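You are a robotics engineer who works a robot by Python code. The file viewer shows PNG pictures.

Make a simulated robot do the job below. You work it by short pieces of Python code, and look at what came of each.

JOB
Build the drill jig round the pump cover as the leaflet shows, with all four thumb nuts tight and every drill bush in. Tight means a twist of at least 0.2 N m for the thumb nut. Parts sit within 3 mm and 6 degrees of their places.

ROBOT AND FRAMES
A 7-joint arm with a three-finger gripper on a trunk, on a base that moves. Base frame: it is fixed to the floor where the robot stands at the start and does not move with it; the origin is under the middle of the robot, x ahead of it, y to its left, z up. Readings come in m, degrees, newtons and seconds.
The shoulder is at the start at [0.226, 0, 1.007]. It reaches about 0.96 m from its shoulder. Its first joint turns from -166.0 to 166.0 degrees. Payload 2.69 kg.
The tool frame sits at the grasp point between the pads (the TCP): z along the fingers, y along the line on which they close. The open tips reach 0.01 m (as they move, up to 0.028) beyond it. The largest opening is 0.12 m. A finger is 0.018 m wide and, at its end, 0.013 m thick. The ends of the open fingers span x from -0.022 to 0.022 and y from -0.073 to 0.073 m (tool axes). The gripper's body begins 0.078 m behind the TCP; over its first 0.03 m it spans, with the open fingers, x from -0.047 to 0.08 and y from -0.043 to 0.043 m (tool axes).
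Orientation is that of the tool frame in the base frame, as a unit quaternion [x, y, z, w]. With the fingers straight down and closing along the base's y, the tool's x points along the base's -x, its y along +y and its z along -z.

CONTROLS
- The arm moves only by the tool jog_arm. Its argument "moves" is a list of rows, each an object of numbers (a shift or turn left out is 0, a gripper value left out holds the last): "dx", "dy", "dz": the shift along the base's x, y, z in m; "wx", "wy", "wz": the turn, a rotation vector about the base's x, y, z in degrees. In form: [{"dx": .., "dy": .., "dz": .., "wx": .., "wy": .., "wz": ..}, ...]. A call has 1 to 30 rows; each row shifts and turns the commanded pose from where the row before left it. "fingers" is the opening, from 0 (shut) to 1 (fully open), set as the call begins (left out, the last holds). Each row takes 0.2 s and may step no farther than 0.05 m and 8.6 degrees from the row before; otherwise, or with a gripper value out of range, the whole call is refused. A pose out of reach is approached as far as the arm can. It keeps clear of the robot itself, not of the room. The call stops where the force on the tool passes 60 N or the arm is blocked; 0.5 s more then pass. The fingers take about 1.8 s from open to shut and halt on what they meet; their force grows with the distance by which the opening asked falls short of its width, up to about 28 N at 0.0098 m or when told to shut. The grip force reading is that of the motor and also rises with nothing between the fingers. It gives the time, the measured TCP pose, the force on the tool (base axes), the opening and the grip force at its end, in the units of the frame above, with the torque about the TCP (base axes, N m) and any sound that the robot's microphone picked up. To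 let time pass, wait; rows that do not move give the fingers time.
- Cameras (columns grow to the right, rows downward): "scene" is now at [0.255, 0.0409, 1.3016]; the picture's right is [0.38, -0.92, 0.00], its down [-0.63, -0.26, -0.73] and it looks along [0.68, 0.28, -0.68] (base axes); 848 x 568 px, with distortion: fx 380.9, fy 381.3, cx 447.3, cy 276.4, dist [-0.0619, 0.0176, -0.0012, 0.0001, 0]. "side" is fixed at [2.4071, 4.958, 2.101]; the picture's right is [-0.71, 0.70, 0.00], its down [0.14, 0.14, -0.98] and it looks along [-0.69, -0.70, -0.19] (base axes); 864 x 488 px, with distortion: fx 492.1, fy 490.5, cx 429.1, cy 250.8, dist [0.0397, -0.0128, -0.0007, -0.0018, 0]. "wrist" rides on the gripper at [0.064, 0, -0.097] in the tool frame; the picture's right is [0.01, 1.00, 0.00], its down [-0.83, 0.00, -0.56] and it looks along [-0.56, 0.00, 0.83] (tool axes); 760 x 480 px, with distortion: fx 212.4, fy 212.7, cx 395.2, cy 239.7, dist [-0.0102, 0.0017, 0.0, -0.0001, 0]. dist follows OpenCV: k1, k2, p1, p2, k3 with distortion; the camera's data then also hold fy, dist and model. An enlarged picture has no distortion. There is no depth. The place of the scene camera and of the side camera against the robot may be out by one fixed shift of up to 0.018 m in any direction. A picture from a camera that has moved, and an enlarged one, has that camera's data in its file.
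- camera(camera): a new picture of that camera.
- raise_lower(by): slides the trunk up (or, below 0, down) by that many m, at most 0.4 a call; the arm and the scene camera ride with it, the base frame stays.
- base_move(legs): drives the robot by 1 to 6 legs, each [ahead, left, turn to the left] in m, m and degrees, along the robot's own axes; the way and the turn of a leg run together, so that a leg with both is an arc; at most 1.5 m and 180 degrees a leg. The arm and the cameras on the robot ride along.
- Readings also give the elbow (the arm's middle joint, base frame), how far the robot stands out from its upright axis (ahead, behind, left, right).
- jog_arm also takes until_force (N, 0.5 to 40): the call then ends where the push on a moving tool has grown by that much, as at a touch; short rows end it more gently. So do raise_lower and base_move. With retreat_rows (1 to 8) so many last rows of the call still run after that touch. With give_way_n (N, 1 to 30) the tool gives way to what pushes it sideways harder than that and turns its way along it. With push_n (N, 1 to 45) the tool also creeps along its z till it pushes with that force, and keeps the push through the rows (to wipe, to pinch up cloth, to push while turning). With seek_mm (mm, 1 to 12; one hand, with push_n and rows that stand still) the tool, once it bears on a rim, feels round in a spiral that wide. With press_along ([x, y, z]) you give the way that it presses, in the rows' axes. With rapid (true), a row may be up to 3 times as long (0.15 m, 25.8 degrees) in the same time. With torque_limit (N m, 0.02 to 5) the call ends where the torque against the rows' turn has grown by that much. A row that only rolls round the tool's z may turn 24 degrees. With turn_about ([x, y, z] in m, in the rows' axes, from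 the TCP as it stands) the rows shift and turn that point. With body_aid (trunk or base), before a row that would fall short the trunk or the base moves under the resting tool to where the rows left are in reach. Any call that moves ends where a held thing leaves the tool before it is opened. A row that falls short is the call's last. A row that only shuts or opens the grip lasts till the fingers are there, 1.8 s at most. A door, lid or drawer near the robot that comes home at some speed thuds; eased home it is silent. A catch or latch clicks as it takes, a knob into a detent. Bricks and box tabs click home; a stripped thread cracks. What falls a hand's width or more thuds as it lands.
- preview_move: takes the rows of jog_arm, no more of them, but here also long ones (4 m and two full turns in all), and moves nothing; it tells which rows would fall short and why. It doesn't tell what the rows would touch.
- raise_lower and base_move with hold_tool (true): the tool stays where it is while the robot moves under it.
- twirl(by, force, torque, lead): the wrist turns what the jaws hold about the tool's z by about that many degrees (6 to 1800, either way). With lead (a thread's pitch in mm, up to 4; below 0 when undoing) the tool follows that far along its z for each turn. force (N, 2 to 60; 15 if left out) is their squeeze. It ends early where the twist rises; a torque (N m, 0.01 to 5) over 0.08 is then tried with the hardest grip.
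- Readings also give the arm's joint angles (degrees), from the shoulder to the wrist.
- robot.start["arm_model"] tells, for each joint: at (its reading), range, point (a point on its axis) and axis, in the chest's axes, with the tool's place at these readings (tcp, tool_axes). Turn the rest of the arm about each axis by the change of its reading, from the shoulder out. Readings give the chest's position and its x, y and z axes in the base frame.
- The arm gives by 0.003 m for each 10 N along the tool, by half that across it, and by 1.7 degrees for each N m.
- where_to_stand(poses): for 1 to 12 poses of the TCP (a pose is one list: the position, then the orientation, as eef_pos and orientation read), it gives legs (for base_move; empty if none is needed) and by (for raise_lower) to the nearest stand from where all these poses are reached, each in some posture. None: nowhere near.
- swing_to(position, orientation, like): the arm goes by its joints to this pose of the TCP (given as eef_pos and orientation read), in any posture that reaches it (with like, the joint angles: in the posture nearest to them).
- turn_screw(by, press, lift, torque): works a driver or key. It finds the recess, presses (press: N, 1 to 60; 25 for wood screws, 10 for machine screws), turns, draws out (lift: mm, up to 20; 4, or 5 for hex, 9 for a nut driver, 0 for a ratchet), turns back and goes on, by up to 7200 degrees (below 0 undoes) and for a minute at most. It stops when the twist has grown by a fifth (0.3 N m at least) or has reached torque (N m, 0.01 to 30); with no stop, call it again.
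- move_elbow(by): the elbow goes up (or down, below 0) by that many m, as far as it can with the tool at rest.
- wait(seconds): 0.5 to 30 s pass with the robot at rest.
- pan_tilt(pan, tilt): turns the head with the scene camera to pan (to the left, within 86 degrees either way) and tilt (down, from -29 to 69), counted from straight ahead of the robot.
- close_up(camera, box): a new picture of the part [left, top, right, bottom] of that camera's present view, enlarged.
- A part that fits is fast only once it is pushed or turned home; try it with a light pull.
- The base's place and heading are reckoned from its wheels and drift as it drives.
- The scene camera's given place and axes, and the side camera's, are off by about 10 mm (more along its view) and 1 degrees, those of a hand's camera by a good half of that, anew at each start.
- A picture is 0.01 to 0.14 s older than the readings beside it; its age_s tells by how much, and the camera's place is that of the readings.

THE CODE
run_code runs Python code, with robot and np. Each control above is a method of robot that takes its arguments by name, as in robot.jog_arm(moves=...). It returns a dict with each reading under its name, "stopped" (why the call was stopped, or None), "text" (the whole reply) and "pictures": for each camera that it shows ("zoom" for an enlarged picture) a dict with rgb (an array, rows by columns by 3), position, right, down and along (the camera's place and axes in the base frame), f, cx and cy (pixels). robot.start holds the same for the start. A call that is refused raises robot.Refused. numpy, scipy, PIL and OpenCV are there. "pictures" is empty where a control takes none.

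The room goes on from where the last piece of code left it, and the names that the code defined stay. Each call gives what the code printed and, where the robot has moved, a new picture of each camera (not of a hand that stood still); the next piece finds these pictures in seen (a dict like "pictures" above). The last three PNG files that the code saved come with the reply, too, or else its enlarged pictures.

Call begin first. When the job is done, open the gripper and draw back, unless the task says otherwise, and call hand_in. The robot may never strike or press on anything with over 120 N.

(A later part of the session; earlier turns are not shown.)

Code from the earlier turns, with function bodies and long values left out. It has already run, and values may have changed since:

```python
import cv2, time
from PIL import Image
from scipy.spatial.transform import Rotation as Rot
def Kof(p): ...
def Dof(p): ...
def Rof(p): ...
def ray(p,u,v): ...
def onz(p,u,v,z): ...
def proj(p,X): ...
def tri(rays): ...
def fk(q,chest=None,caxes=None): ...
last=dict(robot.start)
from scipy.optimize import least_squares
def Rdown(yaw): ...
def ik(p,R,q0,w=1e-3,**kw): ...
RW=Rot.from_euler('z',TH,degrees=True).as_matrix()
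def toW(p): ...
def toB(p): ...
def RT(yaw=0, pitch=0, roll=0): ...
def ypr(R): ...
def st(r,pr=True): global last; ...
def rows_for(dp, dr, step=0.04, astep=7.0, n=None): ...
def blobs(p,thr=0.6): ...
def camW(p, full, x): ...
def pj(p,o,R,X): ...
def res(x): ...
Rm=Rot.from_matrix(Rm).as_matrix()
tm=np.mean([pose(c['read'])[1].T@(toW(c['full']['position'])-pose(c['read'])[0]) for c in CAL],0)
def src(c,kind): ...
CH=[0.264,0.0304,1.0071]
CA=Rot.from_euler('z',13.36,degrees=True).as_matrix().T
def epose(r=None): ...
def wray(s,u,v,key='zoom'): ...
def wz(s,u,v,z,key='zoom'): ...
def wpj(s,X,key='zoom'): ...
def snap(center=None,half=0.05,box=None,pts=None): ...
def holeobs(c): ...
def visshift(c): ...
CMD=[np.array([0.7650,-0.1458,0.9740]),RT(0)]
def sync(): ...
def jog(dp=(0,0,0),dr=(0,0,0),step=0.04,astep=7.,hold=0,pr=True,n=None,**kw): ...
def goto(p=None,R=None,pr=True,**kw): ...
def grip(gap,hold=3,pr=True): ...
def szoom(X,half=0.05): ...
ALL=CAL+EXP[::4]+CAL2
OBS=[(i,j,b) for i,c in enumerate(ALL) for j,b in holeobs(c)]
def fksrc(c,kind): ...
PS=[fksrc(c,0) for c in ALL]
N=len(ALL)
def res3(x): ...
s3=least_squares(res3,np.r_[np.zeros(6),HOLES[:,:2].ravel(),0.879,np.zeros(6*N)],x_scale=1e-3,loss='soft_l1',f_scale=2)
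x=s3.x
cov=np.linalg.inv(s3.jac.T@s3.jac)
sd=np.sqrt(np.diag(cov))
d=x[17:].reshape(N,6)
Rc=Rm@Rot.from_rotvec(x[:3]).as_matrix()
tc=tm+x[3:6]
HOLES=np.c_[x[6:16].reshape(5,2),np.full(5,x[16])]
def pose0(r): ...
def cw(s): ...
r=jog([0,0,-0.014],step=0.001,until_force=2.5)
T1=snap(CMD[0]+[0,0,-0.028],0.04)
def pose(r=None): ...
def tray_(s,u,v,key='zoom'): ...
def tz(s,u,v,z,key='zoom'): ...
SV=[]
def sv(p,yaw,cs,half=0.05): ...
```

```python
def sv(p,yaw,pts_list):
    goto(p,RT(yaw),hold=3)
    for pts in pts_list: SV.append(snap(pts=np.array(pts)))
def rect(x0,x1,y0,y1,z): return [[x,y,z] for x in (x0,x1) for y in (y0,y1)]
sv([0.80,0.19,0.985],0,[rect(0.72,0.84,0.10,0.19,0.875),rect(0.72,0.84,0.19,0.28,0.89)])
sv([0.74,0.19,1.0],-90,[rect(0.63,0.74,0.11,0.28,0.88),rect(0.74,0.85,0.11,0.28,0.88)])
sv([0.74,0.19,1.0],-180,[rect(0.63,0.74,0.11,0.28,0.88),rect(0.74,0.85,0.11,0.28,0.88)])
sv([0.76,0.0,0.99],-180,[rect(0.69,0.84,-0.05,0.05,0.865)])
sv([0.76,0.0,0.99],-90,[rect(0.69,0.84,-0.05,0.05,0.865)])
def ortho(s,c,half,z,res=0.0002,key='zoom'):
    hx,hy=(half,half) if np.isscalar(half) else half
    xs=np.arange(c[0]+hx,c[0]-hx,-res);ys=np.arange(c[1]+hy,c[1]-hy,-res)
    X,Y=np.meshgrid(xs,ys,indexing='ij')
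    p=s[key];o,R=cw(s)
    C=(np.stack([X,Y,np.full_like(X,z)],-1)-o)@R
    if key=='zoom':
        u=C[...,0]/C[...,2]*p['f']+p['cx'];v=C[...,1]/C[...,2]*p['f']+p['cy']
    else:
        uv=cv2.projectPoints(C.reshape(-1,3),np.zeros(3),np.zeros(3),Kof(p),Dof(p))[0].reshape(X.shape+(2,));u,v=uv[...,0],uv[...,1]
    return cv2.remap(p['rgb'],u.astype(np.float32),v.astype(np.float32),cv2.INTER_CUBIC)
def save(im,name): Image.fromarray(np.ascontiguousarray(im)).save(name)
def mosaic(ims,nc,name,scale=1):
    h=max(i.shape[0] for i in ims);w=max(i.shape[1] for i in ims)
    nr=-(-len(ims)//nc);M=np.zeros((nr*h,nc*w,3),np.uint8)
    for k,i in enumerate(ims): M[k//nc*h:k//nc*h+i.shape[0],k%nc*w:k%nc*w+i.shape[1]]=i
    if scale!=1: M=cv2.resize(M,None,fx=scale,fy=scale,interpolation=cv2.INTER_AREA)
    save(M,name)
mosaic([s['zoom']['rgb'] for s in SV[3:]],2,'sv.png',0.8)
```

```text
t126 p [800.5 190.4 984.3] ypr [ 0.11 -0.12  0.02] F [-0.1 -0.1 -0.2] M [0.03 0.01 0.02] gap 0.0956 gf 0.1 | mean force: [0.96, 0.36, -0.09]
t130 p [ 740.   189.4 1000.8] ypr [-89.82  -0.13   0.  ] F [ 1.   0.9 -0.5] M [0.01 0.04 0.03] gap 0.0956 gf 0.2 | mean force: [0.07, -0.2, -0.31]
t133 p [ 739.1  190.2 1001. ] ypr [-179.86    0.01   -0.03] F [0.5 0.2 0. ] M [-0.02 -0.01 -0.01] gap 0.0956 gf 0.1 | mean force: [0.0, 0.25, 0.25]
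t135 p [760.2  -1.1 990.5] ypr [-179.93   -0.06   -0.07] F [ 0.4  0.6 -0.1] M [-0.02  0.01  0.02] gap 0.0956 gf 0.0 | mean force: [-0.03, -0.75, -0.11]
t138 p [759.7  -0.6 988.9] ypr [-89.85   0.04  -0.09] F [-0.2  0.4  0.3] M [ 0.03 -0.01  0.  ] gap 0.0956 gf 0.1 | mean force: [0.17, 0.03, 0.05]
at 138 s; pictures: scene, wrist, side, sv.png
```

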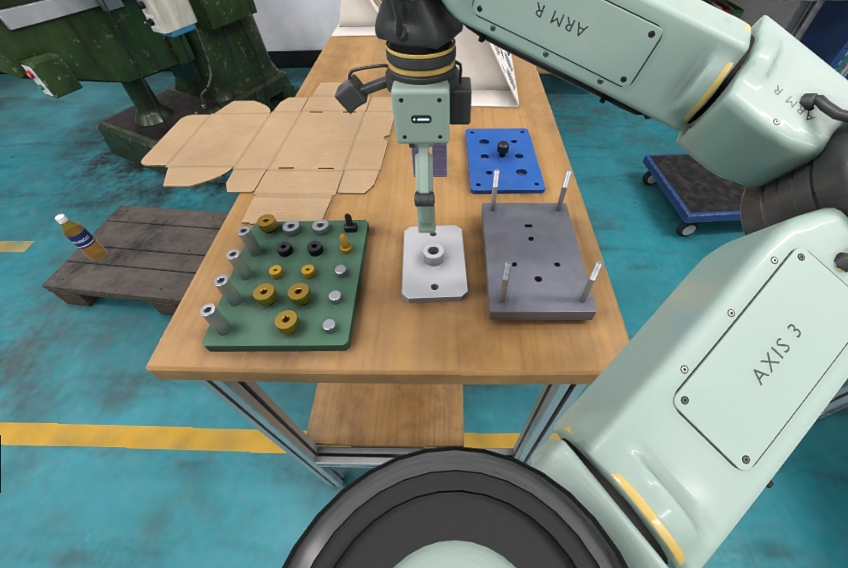

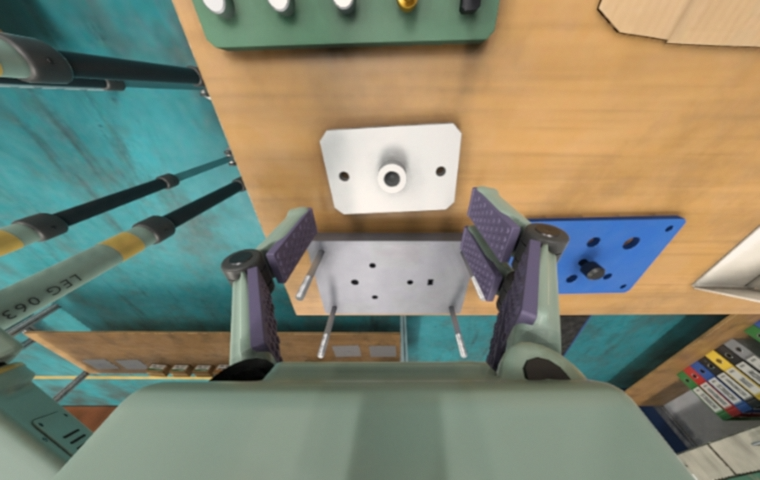

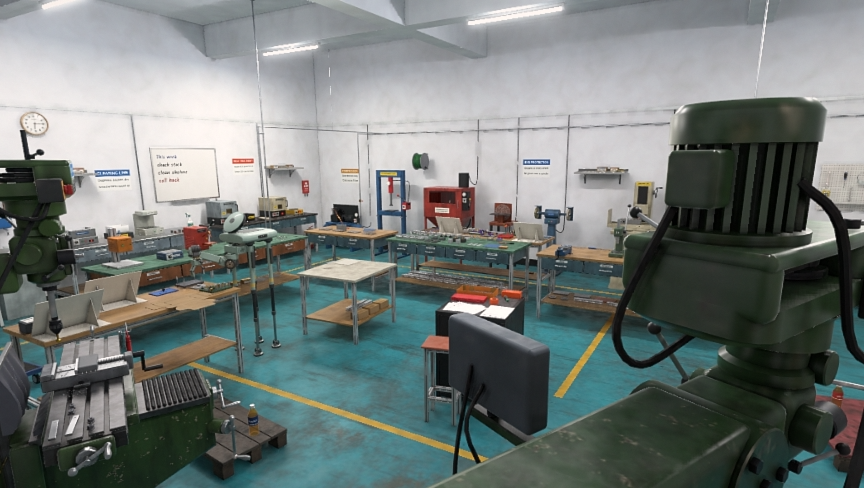

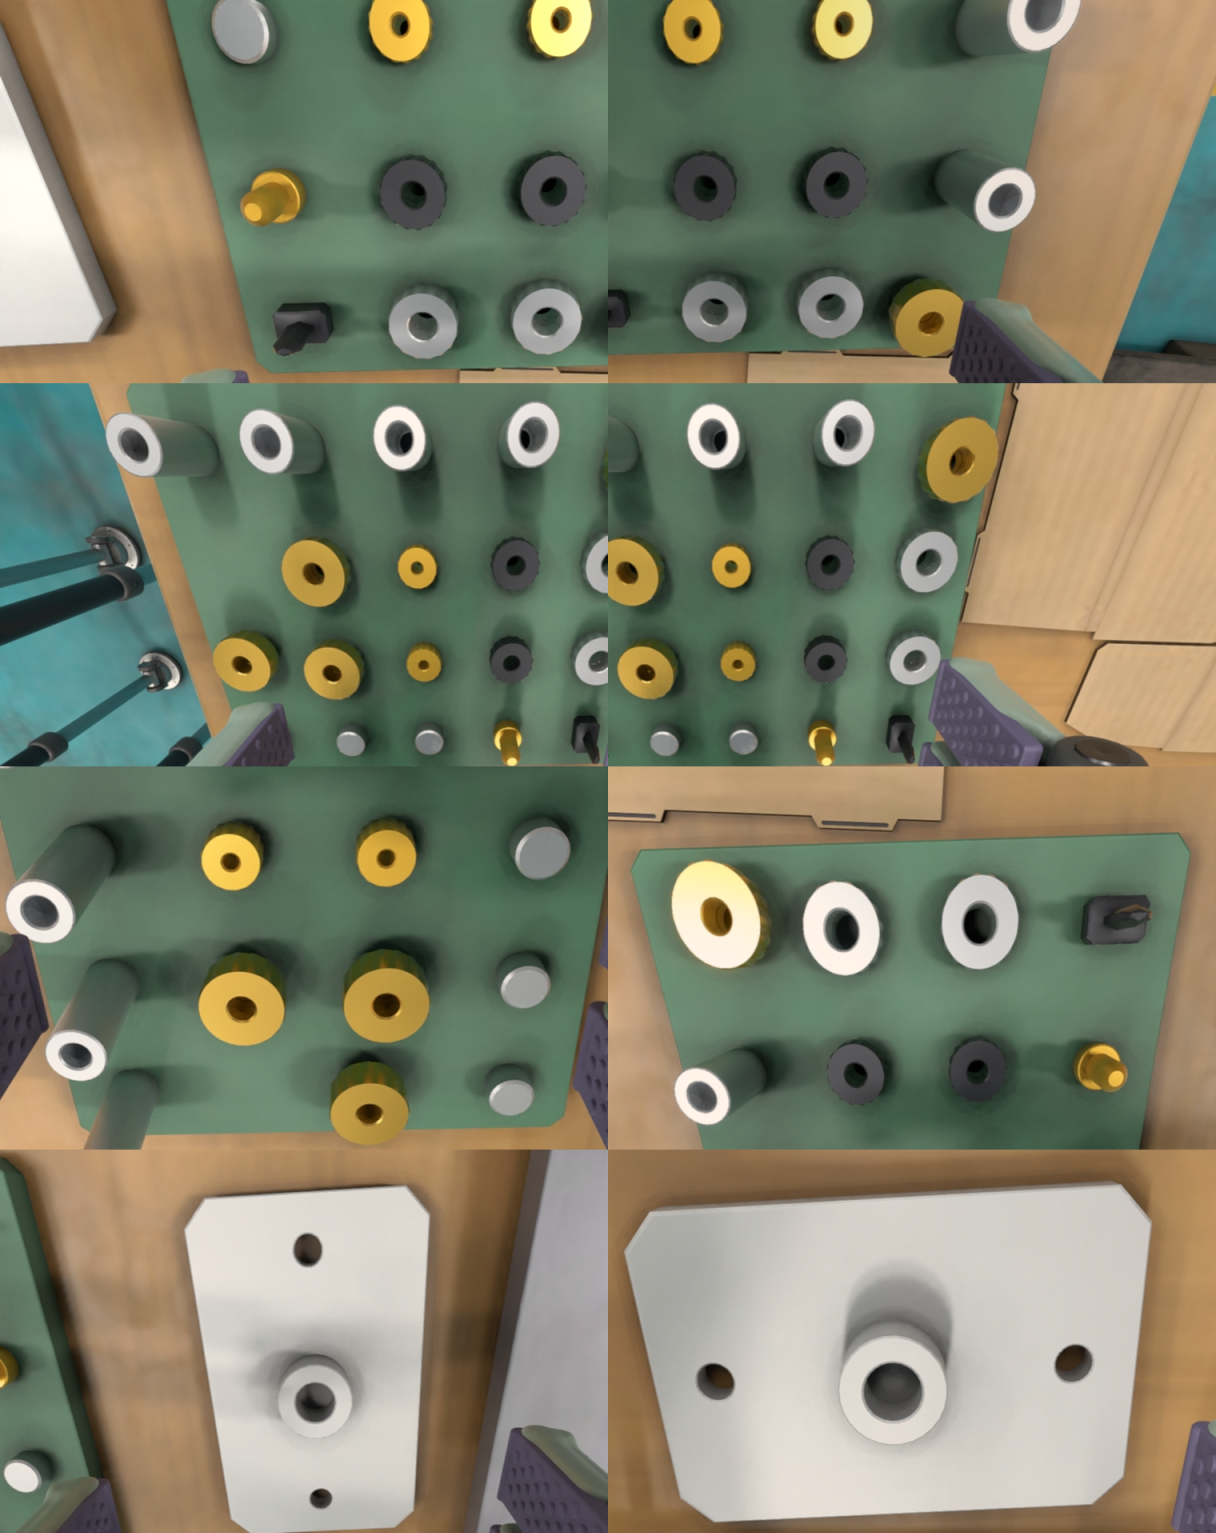

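```python
PK={3:dict(btn3=(241,29),bb1=(399,25),bb2=(561,20),rpin=(254,211),k1=(414,195),k2=(553,191),s1=(423,325),s2=(546,320),dpin=(285,350)),
4:dict(bb1=(692,28),bb2=(843,24),k1=(704,187),k2=(836,186),s1=(714,311),s2=(831,307),sp4=(1005,200),nut4=(931,322)),
5:dict(sp1=(133,444),sp2=(266,441),sp3=(399,438),sp4=(533,434),nut3=(314,573),bb2=(417,568),k2=(515,564),nut1=(242,664),nut2=(332,673),bb1=(424,664),k1=(511,663),btn2=(350,744),btn3=(429,742),rpin=(512,761)),
6:dict(sp3=(713,436),sp4=(847,432),nut4=(962,460),bb2=(731,567),k2=(830,563),s2=(929,562),nut2=(646,673),bb1=(737,664),k1=(825,662),s1=(915,660),btn2=(664,744),btn3=(743,741),rpin=(827,761)),
7:dict(sp3=(40,911),sp2=(76,1055),bb2=(230,861),bb1=(386,858),btn3=(543,852),nut3=(241,1008),nut2=(386,1005),btn2=(525,987),nut1=(369,1113),btn1=(511,1097)),
8:dict(nut4=(716,914),s2=(841,928),s1=(979,921),sp4=(702,1096),k2=(856,1073),k1=(977,1069),rpin=(1116,1077),dpin=(1142,914)),
9:dict(cfar=(308,1250),boss=(315,1401),cnear=(321,1498)),10:dict(cnear=(715,1381),boss=(893,1390),cfar=(1074,1363))}
hh=SV[3]['zoom']['rgb'].shape[0]
P2={k:{n:(u/0.8-((k-3)%2)*760,v/0.8-((k-3)//2)*hh) for n,(u,v) in d.items()} for k,d in PK.items()}
P2[0]=dict(cnear=(381,102),boss=(393,300),cfar=(404,423))
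P2[1]=dict(btn1=(303,64),nut1=(552,66),btn2=(326,286),nut2=(520,290),nut3=(719,286),btn3=(344,456),bb1=(513,456),bb2=(683,452))
P2[2]=dict(sp1=(628,45),sp2=(541,301),nut1=(130,69),nut2=(99,285),nut3=(291,280))
PART={}
def radprof(s,c,rmax=0.018,key='zoom'):
    im=ortho(s,c,rmax,c[2],0.0001,key).astype(np.float32);n=im.shape[0]
    pol=cv2.warpPolar(im,(n//2,180),(n/2,n/2),n/2,cv2.WARP_POLAR_LINEAR)
    g=np.median(np.linalg.norm(np.gradient(pol,axis=1),axis=2),0)
    return g
from scipy.signal import find_peaks
for n in sorted({n for d in P2.values() for n in d}):
    ks=[k for k in P2 if n in P2[k]]
    X,e=tri([wray(SV[k],*P2[k][n]) for k in ks]);PART[n]=X
    g=np.median([radprof(SV[k],wz(SV[k],*P2[k][n],X[2])) for k in ks],0)
    pk,pr=find_peaks(g,prominence=2.)
    print(n,(X*1000).round(1),np.round(np.array(e)*1000,1),'dia',[round(float(p)*0.2,1) for p in pk])
```

```text
numpy/linalg/_linalg.py:2828: RuntimeWarning: overflow encountered in multiply
  s = (x.conj() * x).real
bb1 [724.6 171.6 877.8] [0.5 0.3 0.5 0.4 0.5 0.7] dia [5.0, 5.8, 17.0]
bb2 [723.5 217.4 878.1] [0.5 0.3 0.4 0.5 0.3 0.8] dia [5.0, 5.8, 17.0]
boss [759.6  -3.2 877.8] [0.4 0.3 0.2] dia [15.4, 29.0]
btn1 [635.6 123.2 877. ] [0.3 0.3] dia [14.2, 15.8]
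btn2 [680.7 124.2 877.3] [0.3 0.5 0.1 0.8] dia [16.0]
btn3 [725.7 125.3 876. ] [0.7 0.7 0.3 0.5 1. ] dia [16.0]
cfar [811.4  -0.4 861.5] [0.6 0.4 0.2] dia [10.2]
cnear [707.5  -6.2 860.6] [0.5 0.4 0.1] dia [11.0]
dpin [815.9 127.5 897.5] [0.9 0.9] dia [2.4]
k1 [769.6 173.  878.7] [0.6 0.4 0.4 0.4 0.6] dia [8.0, 20.6]
k2 [768.5 218.8 877.9] [0.2 0.4 0.2 0.  0.3] dia [8.4, 21.8]
nut1 [635.9 174.5 886.5] [0.4 0.3 0.2 0.2] dia [8.8, 9.8, 27.0]
nut2 [679.4 170.2 886.7] [0.5 0.7 0.2 0.7 0.4] dia [9.0, 27.0]
nut3 [678.2 216.4 886.4] [0.7 0.3 0.2 0.4] dia [9.0, 26.8]
nut4 [815.7 257.6 887.1] [0.6 0.5 0.1] dia [9.0, 27.6]
rpin [771.  127.4 900.6] [0.7 0.1 0.3 0.4] dia [4.6]
s1 [814.6 174.2 878.1] [0.5 0.3 0.6 0.2] dia [11.0, 25.8]
s2 [812.6 219.9 878.5] [0.6 0.4 0.6 0.2] dia [11.0, 25.2]
sp1 [631.9 261.1 911.7] [0.1 0.1] dia [9.2, 17.2]
sp2 [676.8 262.2 911.5] [0.4 0.2 0.2] dia [9.0, 17.6]
sp3 [722.3 263.1 912.9] [0.1 0.2 0.3] dia [8.4, 9.8, 17.0]
sp4 [767.  264.4 913. ] [0.1 0.3 0.1 0.2] dia [9.2, 17.4]
at 138 s; pictures: none, as the robot has not moved
```

```python
from scipy.ndimage import map_coordinates, gaussian_filter
VIS=[]
def fitc(s,c,r,dr=0.0015,key='zoom',pol=0,ang=None,fixr=False,show=True,iters=2,res=0.00008,minw=0):
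    """fit circle on plane z=c[2]; pol=+1: brighter outside; -1: brighter inside; ang=(a0,a1) W-degrees to use"""
    c=np.array(c,float);half=r+dr+0.004
    c0=c.copy()
    im=ortho(s,c0,half,c0[2],res,key);f=gaussian_filter(im.astype(float),(1.2,1.2,0))
    A=np.radians(np.arange(0,360,3) if ang is None else np.arange(ang[0],ang[1],2))
    topx=lambda X,Y:((c0[0]+half-X)/res,(c0[1]+half-Y)/res)
    rr=r
    for it in range(iters):
        d=dr if it==0 else min(dr,0.0005)
        Rs=np.arange(rr-d,rr+d,res/2)
        X=c[0]+np.cos(A)[:,None]*Rs;Y=c[1]+np.sin(A)[:,None]*Rs
        I,J=topx(X,Y)
        v=np.stack([map_coordinates(f[...,k],[I,J],order=1,mode='nearest') for k in range(3)],-1)
        g=np.gradient(v,axis=1)
        G=np.linalg.norm(g,axis=2) if pol==0 else pol*g.sum(2)
        k=G.argmax(1);w=G.max(1);ok=(k>0)&(k<len(Rs)-1)&(w>minw)
        px=X[np.arange(len(A)),k][ok];py=Y[np.arange(len(A)),k][ok]
        # ransac
        best=None;rng=np.random.default_rng(0)
        for t in range(300):
            i=rng.choice(len(px),3,replace=False)
            M=np.c_[2*(px[i]-c[0]),2*(py[i]-c[1]),np.ones(3)]
            try: q=np.linalg.solve(M,(px[i]-c[0])**2+(py[i]-c[1])**2)
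            except: continue
            r_=np.sqrt(max(q[2]+q[0]**2+q[1]**2,0))
            if abs(r_-r)>(0.00025 if fixr else 0.0009): continue
            e=np.abs(np.hypot(px-c[0]-q[0],py-c[1]-q[1])-r_);sc=(e<0.00013).sum()
            if best is None or sc>best[0]: best=(sc,c[0]+q[0],c[1]+q[1],r_)
        if best is None: best=(0,c[0],c[1],r)
        sol=least_squares(lambda q:(np.hypot(px-q[0],py-q[1])-(r if fixr else q[2]))*1000,best[1:],loss='cauchy',f_scale=0.08,x_scale=1e-3)
        c[:2]=sol.x[:2];rr=r if fixr else sol.x[2]
    inl=np.abs(sol.fun)<0.15
    if show:
        im=np.ascontiguousarray(im)
        for a in np.radians(np.arange(0,360,10)):
            i,j=topx(c[0]+rr*np.cos(a),c[1]+rr*np.sin(a));cv2.circle(im,(int(round(j)),int(round(i))),1,(255,0,0),-1)
        i,j=topx(c[0],c[1]);cv2.drawMarker(im,(int(round(j)),int(round(i))),(0,255,0),cv2.MARKER_CROSS,12,1)
        VIS.append(cv2.resize(im,(380,380),interpolation=cv2.INTER_AREA))
    return c,rr,inl.sum()/len(A)
def show(name='vis.png',nc=4):
    if VIS: mosaic(VIS,min(nc,len(VIS)),name)
    VIS.clear()
def intool(s,X):
    o,R=cw(s);Rt=R@Rc.T;P=o-Rt@tc
    return Rt.T@(np.asarray(X)-P)
GX=-0.0010
def tcp_for(X,yaw,off=(GX,0.0)):
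    R=RT(yaw);return np.asarray(X,float)-R@np.array([off[0],off[1],0])
YAW=-90
p=tcp_for(PART['btn1'],YAW);p[2]=0.99
goto(p,RT(YAW),fingers=0.028/0.12)
p[2]=0.877+0.028+0.008
goto(p,hold=3)
s=snap(PART['btn1'],0.03)
c,rr,q=fitc(s,PART['btn1'],0.008);print(c*1000,rr*2000,q,intool(s,c)*1000)
c,rr,q=fitc(s,PART['btn1'],0.007,dr=0.0008);print(c*1000,rr*2000,q,intool(s,c)*1000)
VIS.append(s['zoom']['rgb']);show()
```

```text
t140 p [635.  123.3 989. ] ypr [-89.89  -0.03   0.11] F [-0.3  0.7  0.6] M [-0.01  0.02  0.02] gap 0.0283 gf 0.1 | 
t141 p [635.7 123.1 912.5] ypr [-89.92  -0.02  -0.1 ] F [-0.2  0.4  0.4] M [ 0.    0.01 -0.03] gap 0.0283 gf 0.2 | mean force: [0.49, 0.24, -1.44]
[635.9254 122.4068 877.0248] 15.97163430595433 0.6916666666666667 [-0.6824  0.311  35.4917]
[635.8312 122.9158 877.0248] 15.056905296466194 0.4583333333333333 [-0.1733  0.2176 35.4917]
at 141 s; pictures: scene, wrist, side
```

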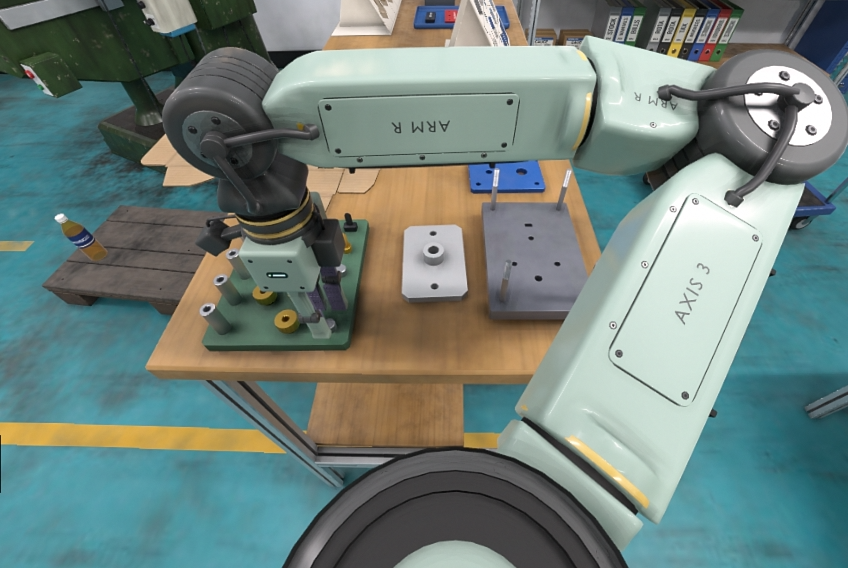

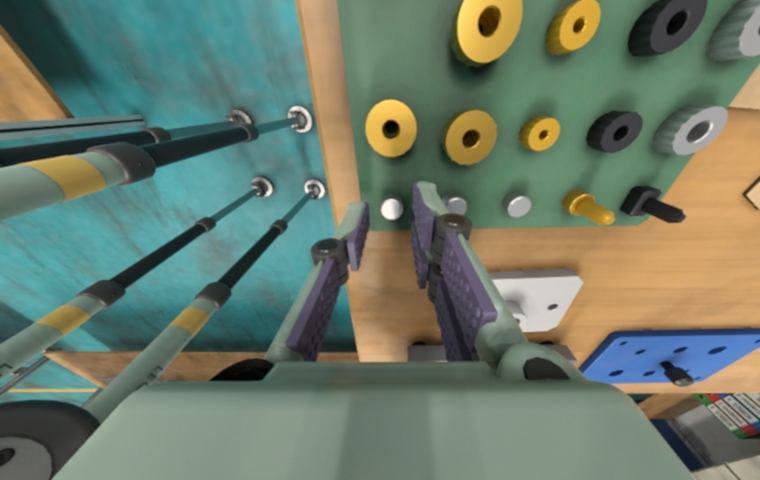

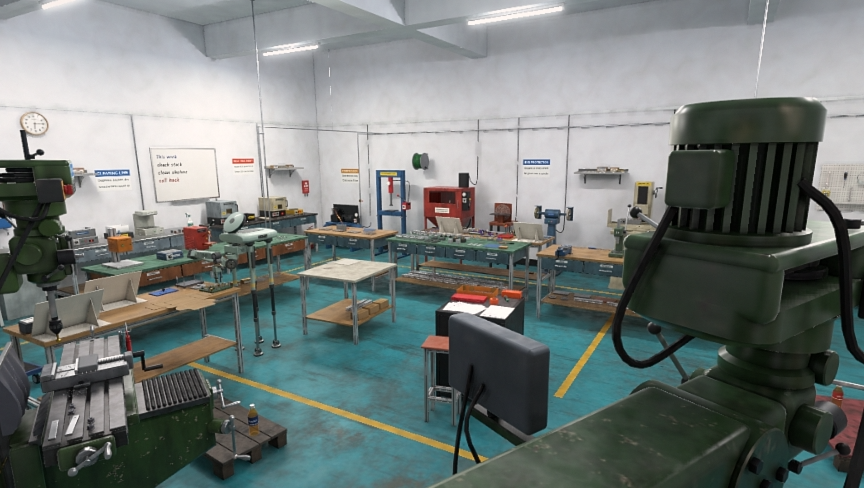

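View /workdir/runs/start0/vis.png

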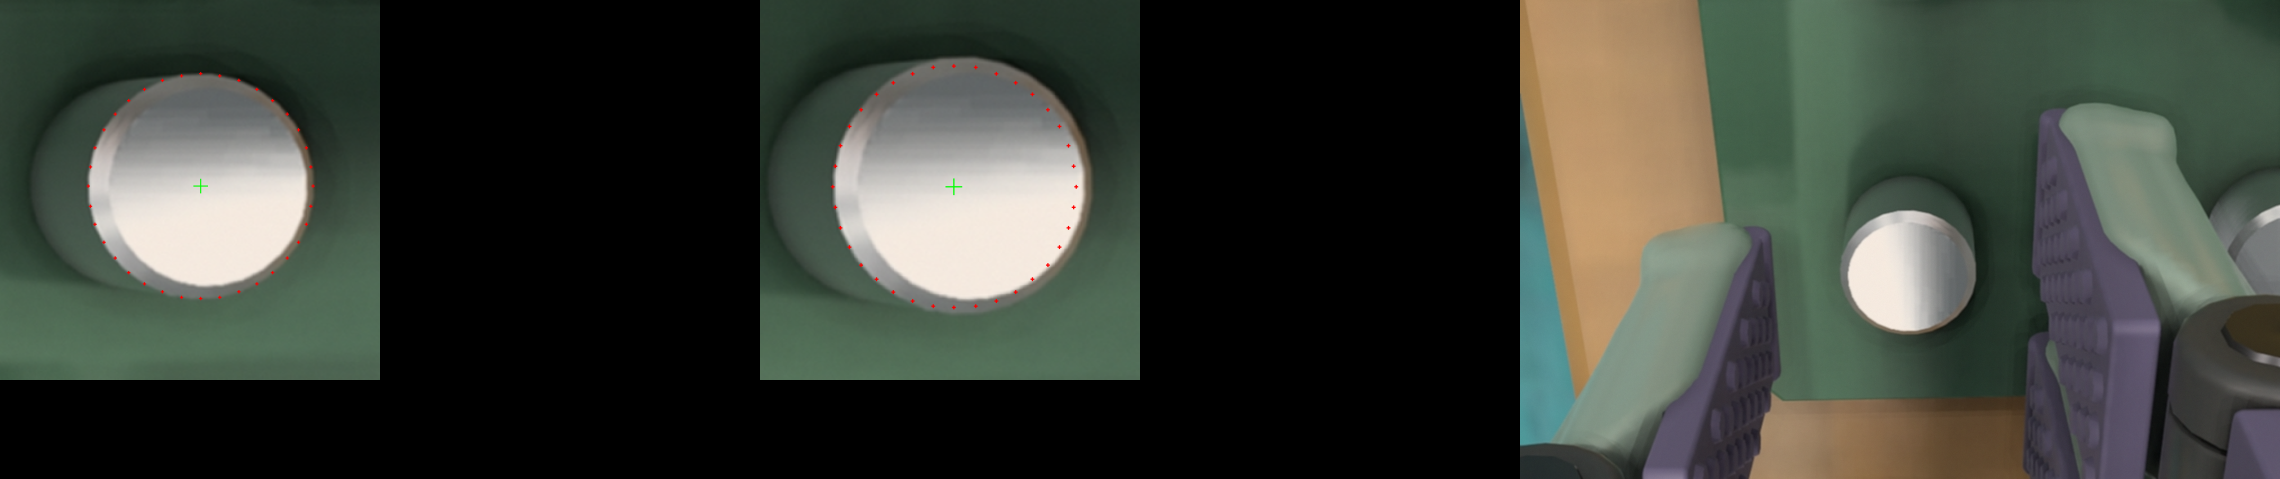

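```python
NS=[0]
def show(name=None,h=400,maxw=1600):
    if not VIS: return
    ims=[cv2.resize(i,(int(i.shape[1]*h/i.shape[0]),h),interpolation=cv2.INTER_AREA) for i in VIS]
    rows=[[]];w=0
    for i in ims:
        if w+i.shape[1]>maxw: rows.append([]);w=0
        rows[-1].append(i);w+=i.shape[1]
    rs=[np.hstack(r) for r in rows];W_=max(r.shape[1] for r in rs)
    NS[0]+=1
    save(np.vstack([np.pad(r,((0,0),(0,W_-r.shape[1]),(0,0))) for r in rs]),name or 'v%d.png'%NS[0]);VIS.clear()
def mf(r): 
    return toW(r.get('mean force',r['force']))
p=CMD[0].copy();p[2]=0.8968
goto(p,step=0.004,until_force=5,hold=2)
r=grip(0.0,hold=5)
s=snap(PART['btn1'],0.03)
c,rr,q=fitc(s,PART['btn1'],0.008);print(c*1000,rr*2000,q,intool(s,c)*1000)
VIS.append(s['zoom']['rgb']);show()
```

```text
t142 p [634.8 123.7 897.1] ypr [-89.8    0.05  -0.1 ] F [0.2 0.5 0.4] M [-0.01  0.    0.02] gap 0.0283 gf 0.1 | mean force: [0.29, 0.11, 0.04]
t144 p [635.4 123.9 897.3] ypr [-89.89   0.09  -0.1 ] F [ 0.4  0.3 -0.2] M [-0.01  0.01 -0.01] gap 0.0152 gf 27.7 | mean force: [-0.09, 0.02, 0.11]
[635.6137 122.1717 877.0248] 14.142285246692458 0.875 [-1.7459  0.2795 20.2877]
at 144 s; pictures: scene, wrist, side, v1.png
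```

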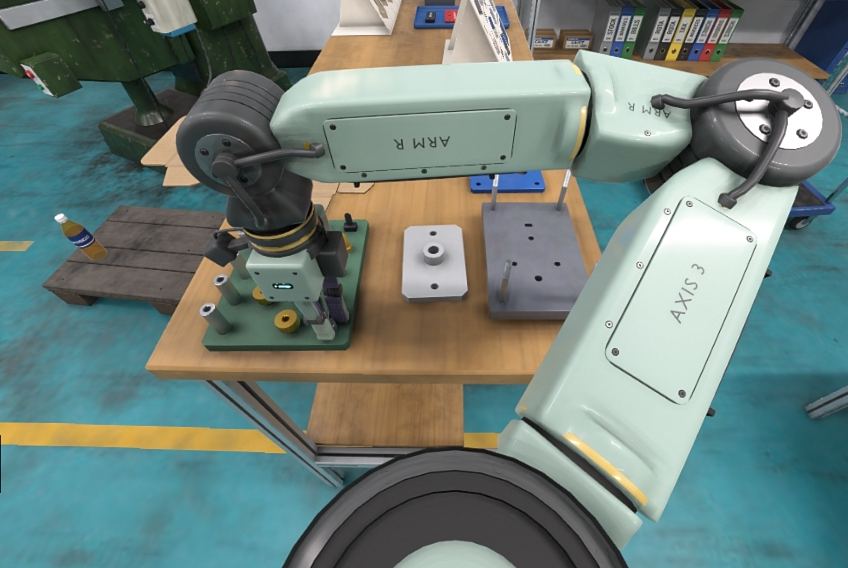

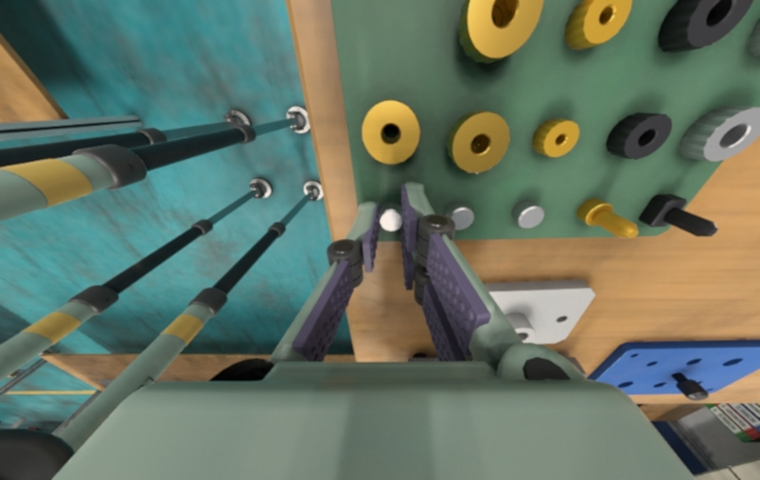

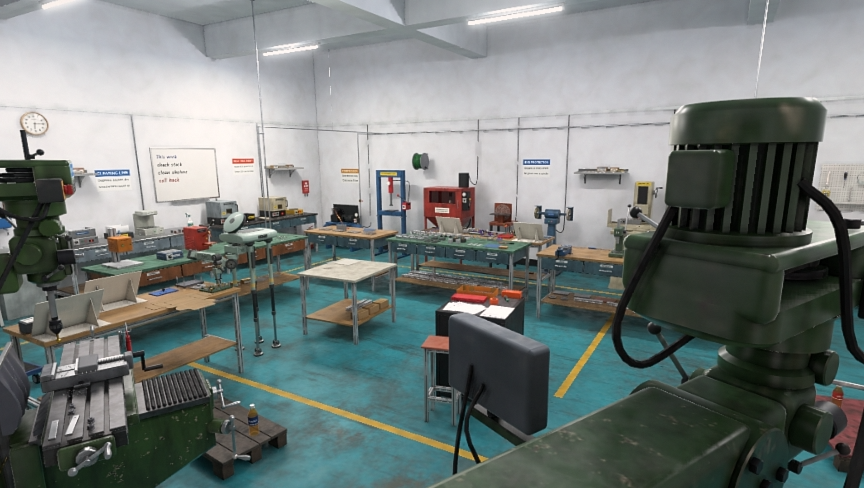

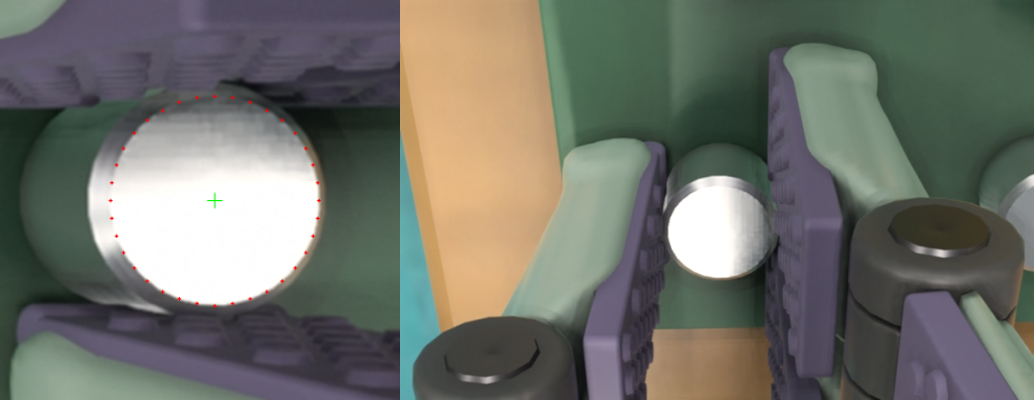

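```python
jog([0,0,0.024],step=0.003,hold=1)
p=CMD[0].copy();p[2]=1.01;goto(p)
p=tcp_for(HOLES[3],0);p[2]=1.01
goto(p,RT(0))
p[2]=0.95
goto(p,hold=3)
z=szoom(CMD[0]+[0,0,-0.04],0.04);VIS.append(z['rgb'])
s=snap(pts=np.array([HOLES[3]+[-0.02,0,0],CMD[0]+[0.02,0,-0.02]]));VIS.append(s['zoom']['rgb']);show()
```

```text
t146 p [635.  123.8 921. ] ypr [-89.85   0.04  -0.14] F [-0.3 -0.9 -0.3] M [-0.01  0.03  0.01] gap 0.0152 gf 28.1 | 
t147 p [ 635.8  123.5 1010.4] ypr [-89.81  -0.    -0.1 ] F [-0.3  0.1 -1.7] M [-0.02  0.01  0.01] gap 0.0152 gf 27.6 | 
t150 p [ 781.5 -147.1 1010.2] ypr [ 0.1  -0.13 -0.35] F [ 0.1 -0.2  0. ] M [-0.02  0.    0.  ] gap 0.0152 gf 28.4 | 
t152 p [ 781.8 -147.   951. ] ypr [-0.09  0.07 -0.23] F [ 0.6 -0.  -1.1] M [-0.01  0.02  0.01] gap 0.0152 gf 28.0 | mean force: [0.37, -0.06, -0.69]
at 152 s; pictures: scene, wrist, side, v2.png
```

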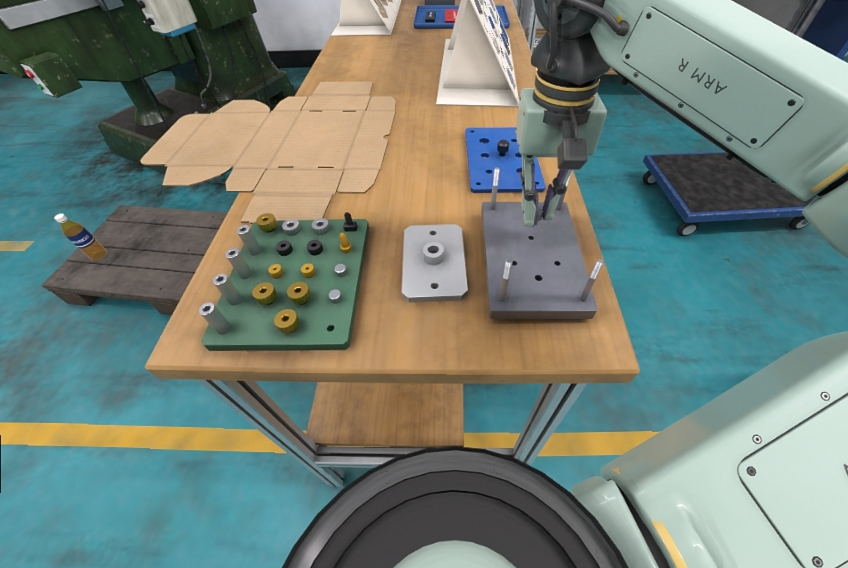

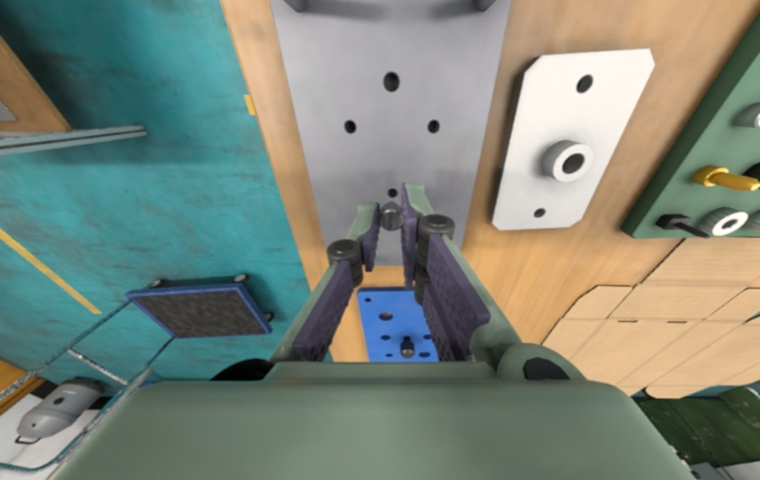

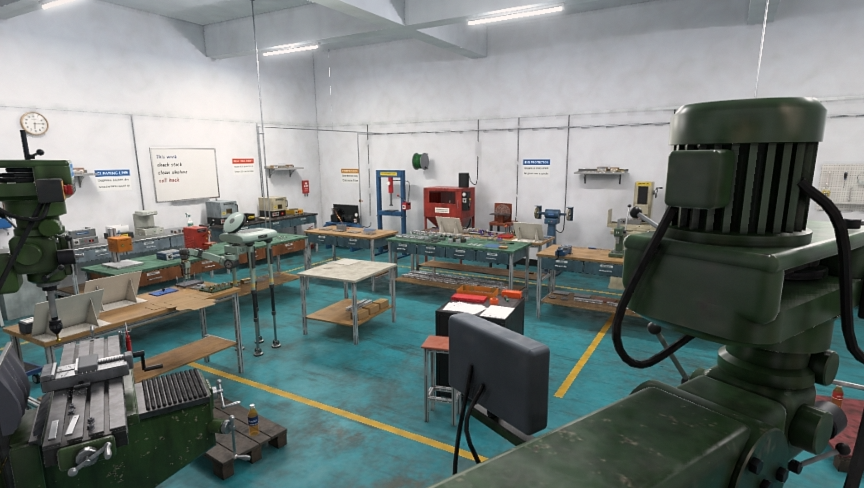

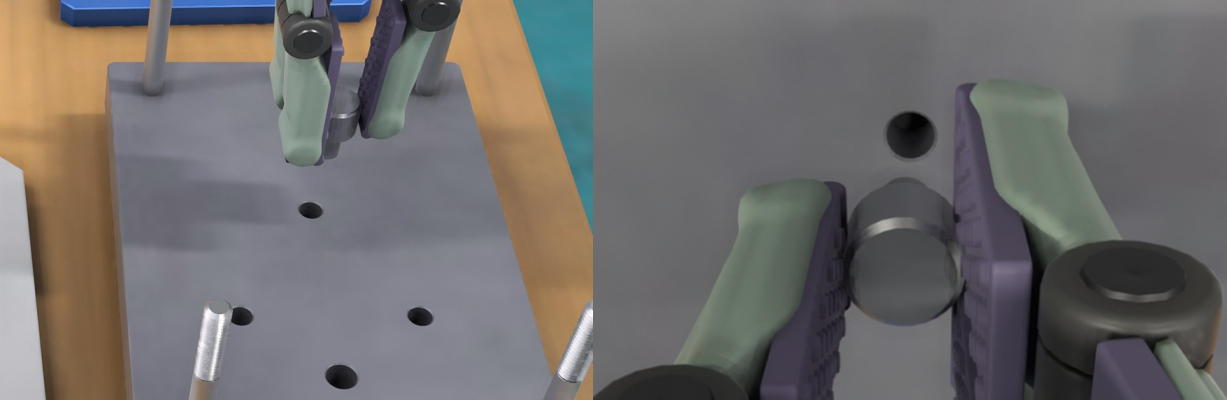

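```python
def toolpose(s):
    o,R=cw(s);Rt=R@Rc.T;return o-Rt@tc,Rt
def held(s,guess,r,**kw):
    P,Rt=toolpose(s)
    c,rr,q=fitc(s,P+Rt@np.array(guess),r,**kw)
    return intool(s,c),rr,q
goto([CMD[0][0],CMD[0][1],0.938],hold=3)
s=snap(pts=np.array([HOLES[3]+[-0.02,0,0],CMD[0]+[0.02,0,-0.02]]))
h,rr,q=held(s,[-0.001,0.0003,0.0203],0.008,dr=0.001);print('held',h*1000,rr*2000,q)
h,rr,q=held(s,[-0.001,0.0003,0.0193],0.007,dr=0.0007);print('held',h*1000,rr*2000,q)
c,rr,q=fitc(s,HOLES[3],0.0045,dr=0.002,pol=1);print('hole',c*1000,rr*2000,q,intool(s,c)*1000)
VIS.append(s['zoom']['rgb']);show()
```

```text
t152 p [ 781.7 -145.7  939.2] ypr [ 0.11  0.06 -0.15] F [0.  0.9 0.3] M [-0.01  0.   -0.03] gap 0.0152 gf 28.0 | mean force: [0.13, -0.15, -0.58]
held [-1.1932  0.3564 20.2997] 15.962758183433325 0.6083333333333333
held [-1.4157  0.3237 19.2995] 14.294301434429105 0.6666666666666666
hole [ 783.9826 -145.0485  879.3937] 8.196158920546411 0.775 [-2.3577  0.8353 59.8122]
at 152 s; pictures: scene, wrist, side, v3.png
```

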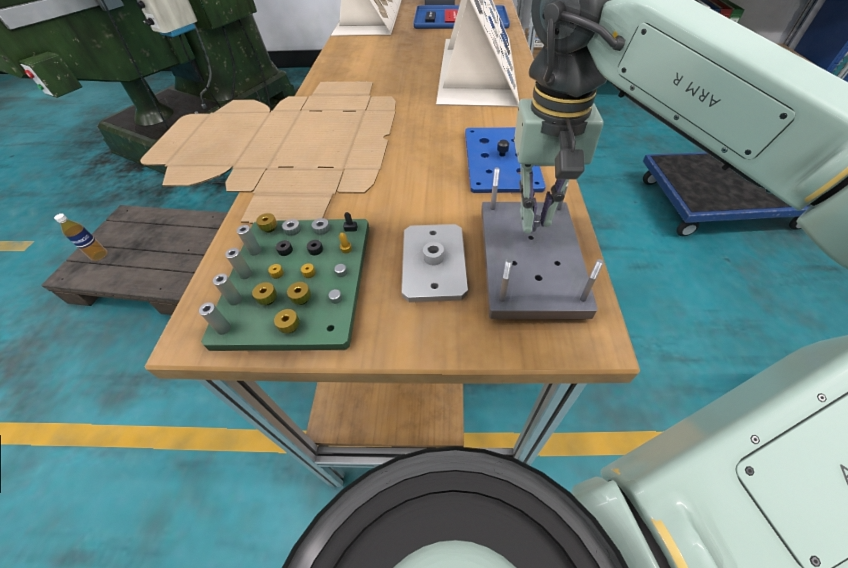

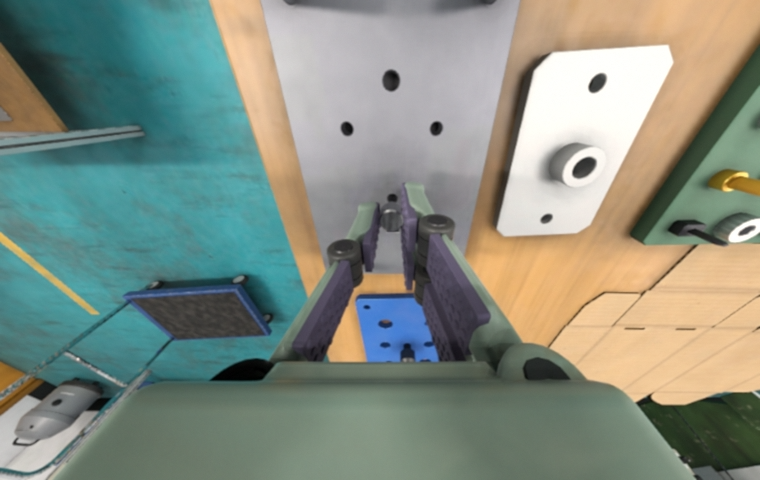

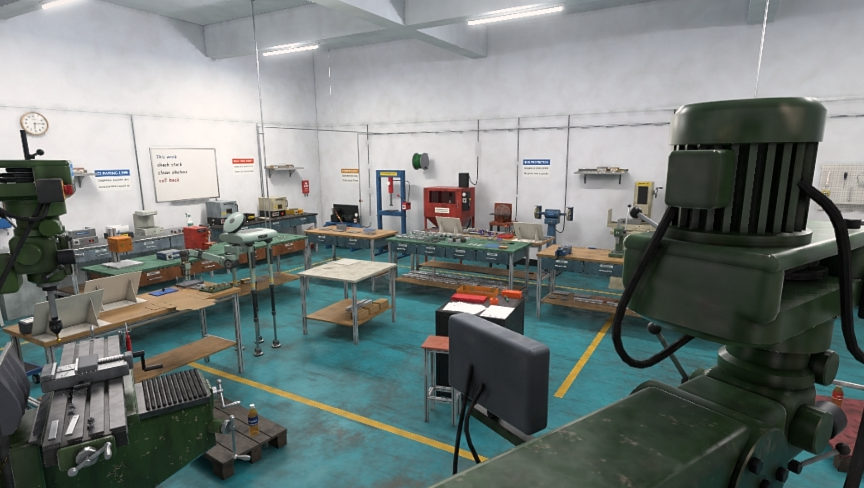

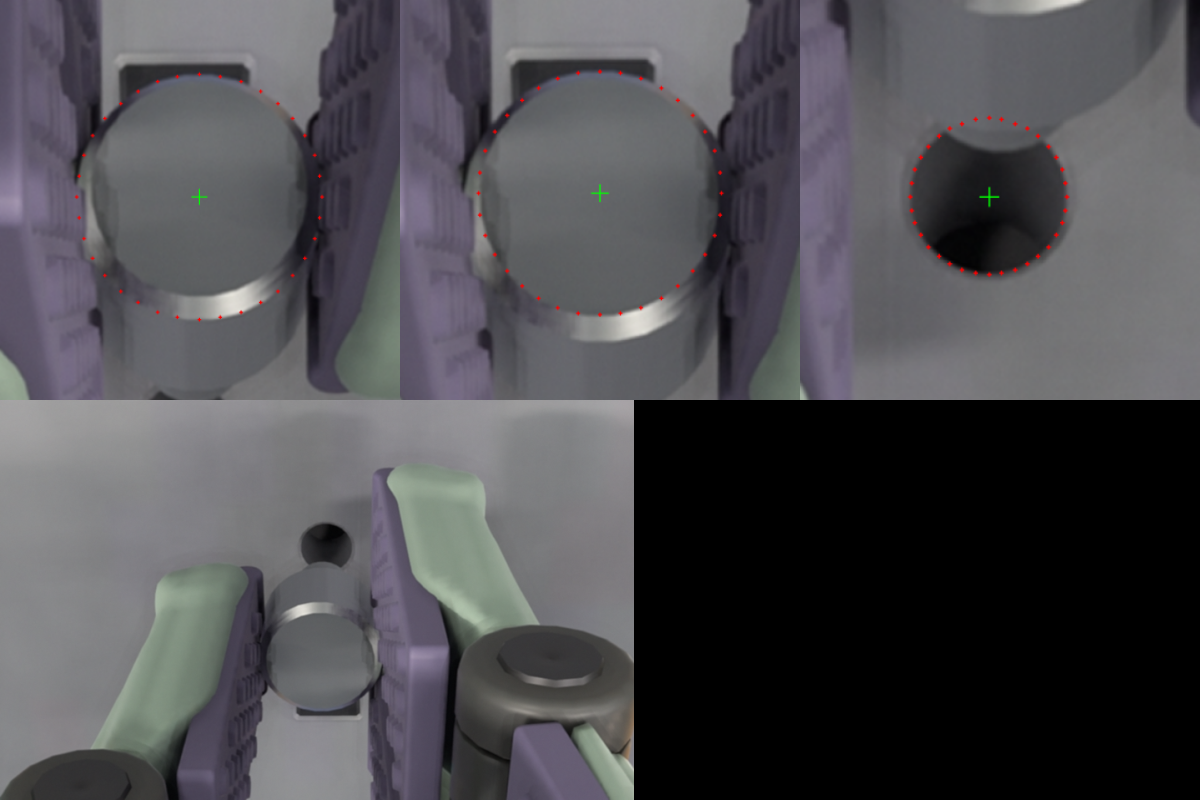

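```python
def align(target,h,r,dr=0.002,pol=1,tol=0.0002,maxit=4,zoompts=None,**kw):
    """shift the hand until the held axis h (tool frame) is over the target circle"""
    for it in range(maxit):
        s=snap(pts=np.array([target+[-0.015,-0.015,0],target+[0.015,0.015,0],CMD[0]+[0,0,-0.02]]) if zoompts is None else zoompts)
        VIS.clear()
        c,rr,q=fitc(s,target,r,dr=dr,pol=pol,**kw)
        P,Rt=toolpose(s);d=c-(P+Rt@np.array(h));d[2]=0
        print(' align',(c*1000).round(1),'dia %.1f q %.2f'%(rr*2000,q),'d',(d[:2]*1000).round(2))
        if np.linalg.norm(d)<tol or q<0.25 or np.linalg.norm(d)>0.004: break
        jog(d,hold=3,pr=False)
    VIS.append(s['zoom']['rgb'])
    return s,d,q
s,d,q=align(HOLES[3],[-0.0012,0.00035,0.04],0.0042)
jog([0,0,-0.013],hold=1)
r=jog([0,0,-0.017],step=0.001,until_force=4)
r=st(robot.wait(seconds=0.5))
s=snap(HOLES[3],0.03);VIS.append(s['zoom']['rgb']);show()
```

```text
align [ 784.  -145.1  879.4] dia 8.2 q 0.82 d [1.15 0.39]
 align [ 783.9 -145.6  879.4] dia 8.2 q 0.81 d [0.01 0.38]
 align [ 784.5 -146.2  879.4] dia 8.2 q 0.81 d [ 0.3  -0.71]
 align [ 784.  -146.1  879.4] dia 8.2 q 0.93 d [-0.98  0.4 ]
t157 p [ 782.8 -145.2  925.6] ypr [-0.05  0.06 -0.11] F [ 0.2 -1.   0.1] M [-0.02 -0.01  0.  ] gap 0.0152 gf 27.6 | 
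t161 p [ 783.1 -145.7  911.4] ypr [ 0.01 -0.01 -0.15] F [ 0.1 -0.4  0. ] M [-0.01  0.    0.  ] gap 0.0152 gf 28.1 | stopped in row 17: the force on the tool changed by as much as was asked; the commanded pose now lies on the row's line, as far along as the tool got
t161 p [ 783.1 -145.7  911.4] ypr [ 0.01 -0.01 -0.15] F [ 0.1 -0.2  0.6] M [-0.02 -0.01  0.01] gap 0.0152 gf 27.7 | mean force: [-0.11, 0.02, 0.14]
at 161 s; pictures: scene, wrist, side, v4.png
```

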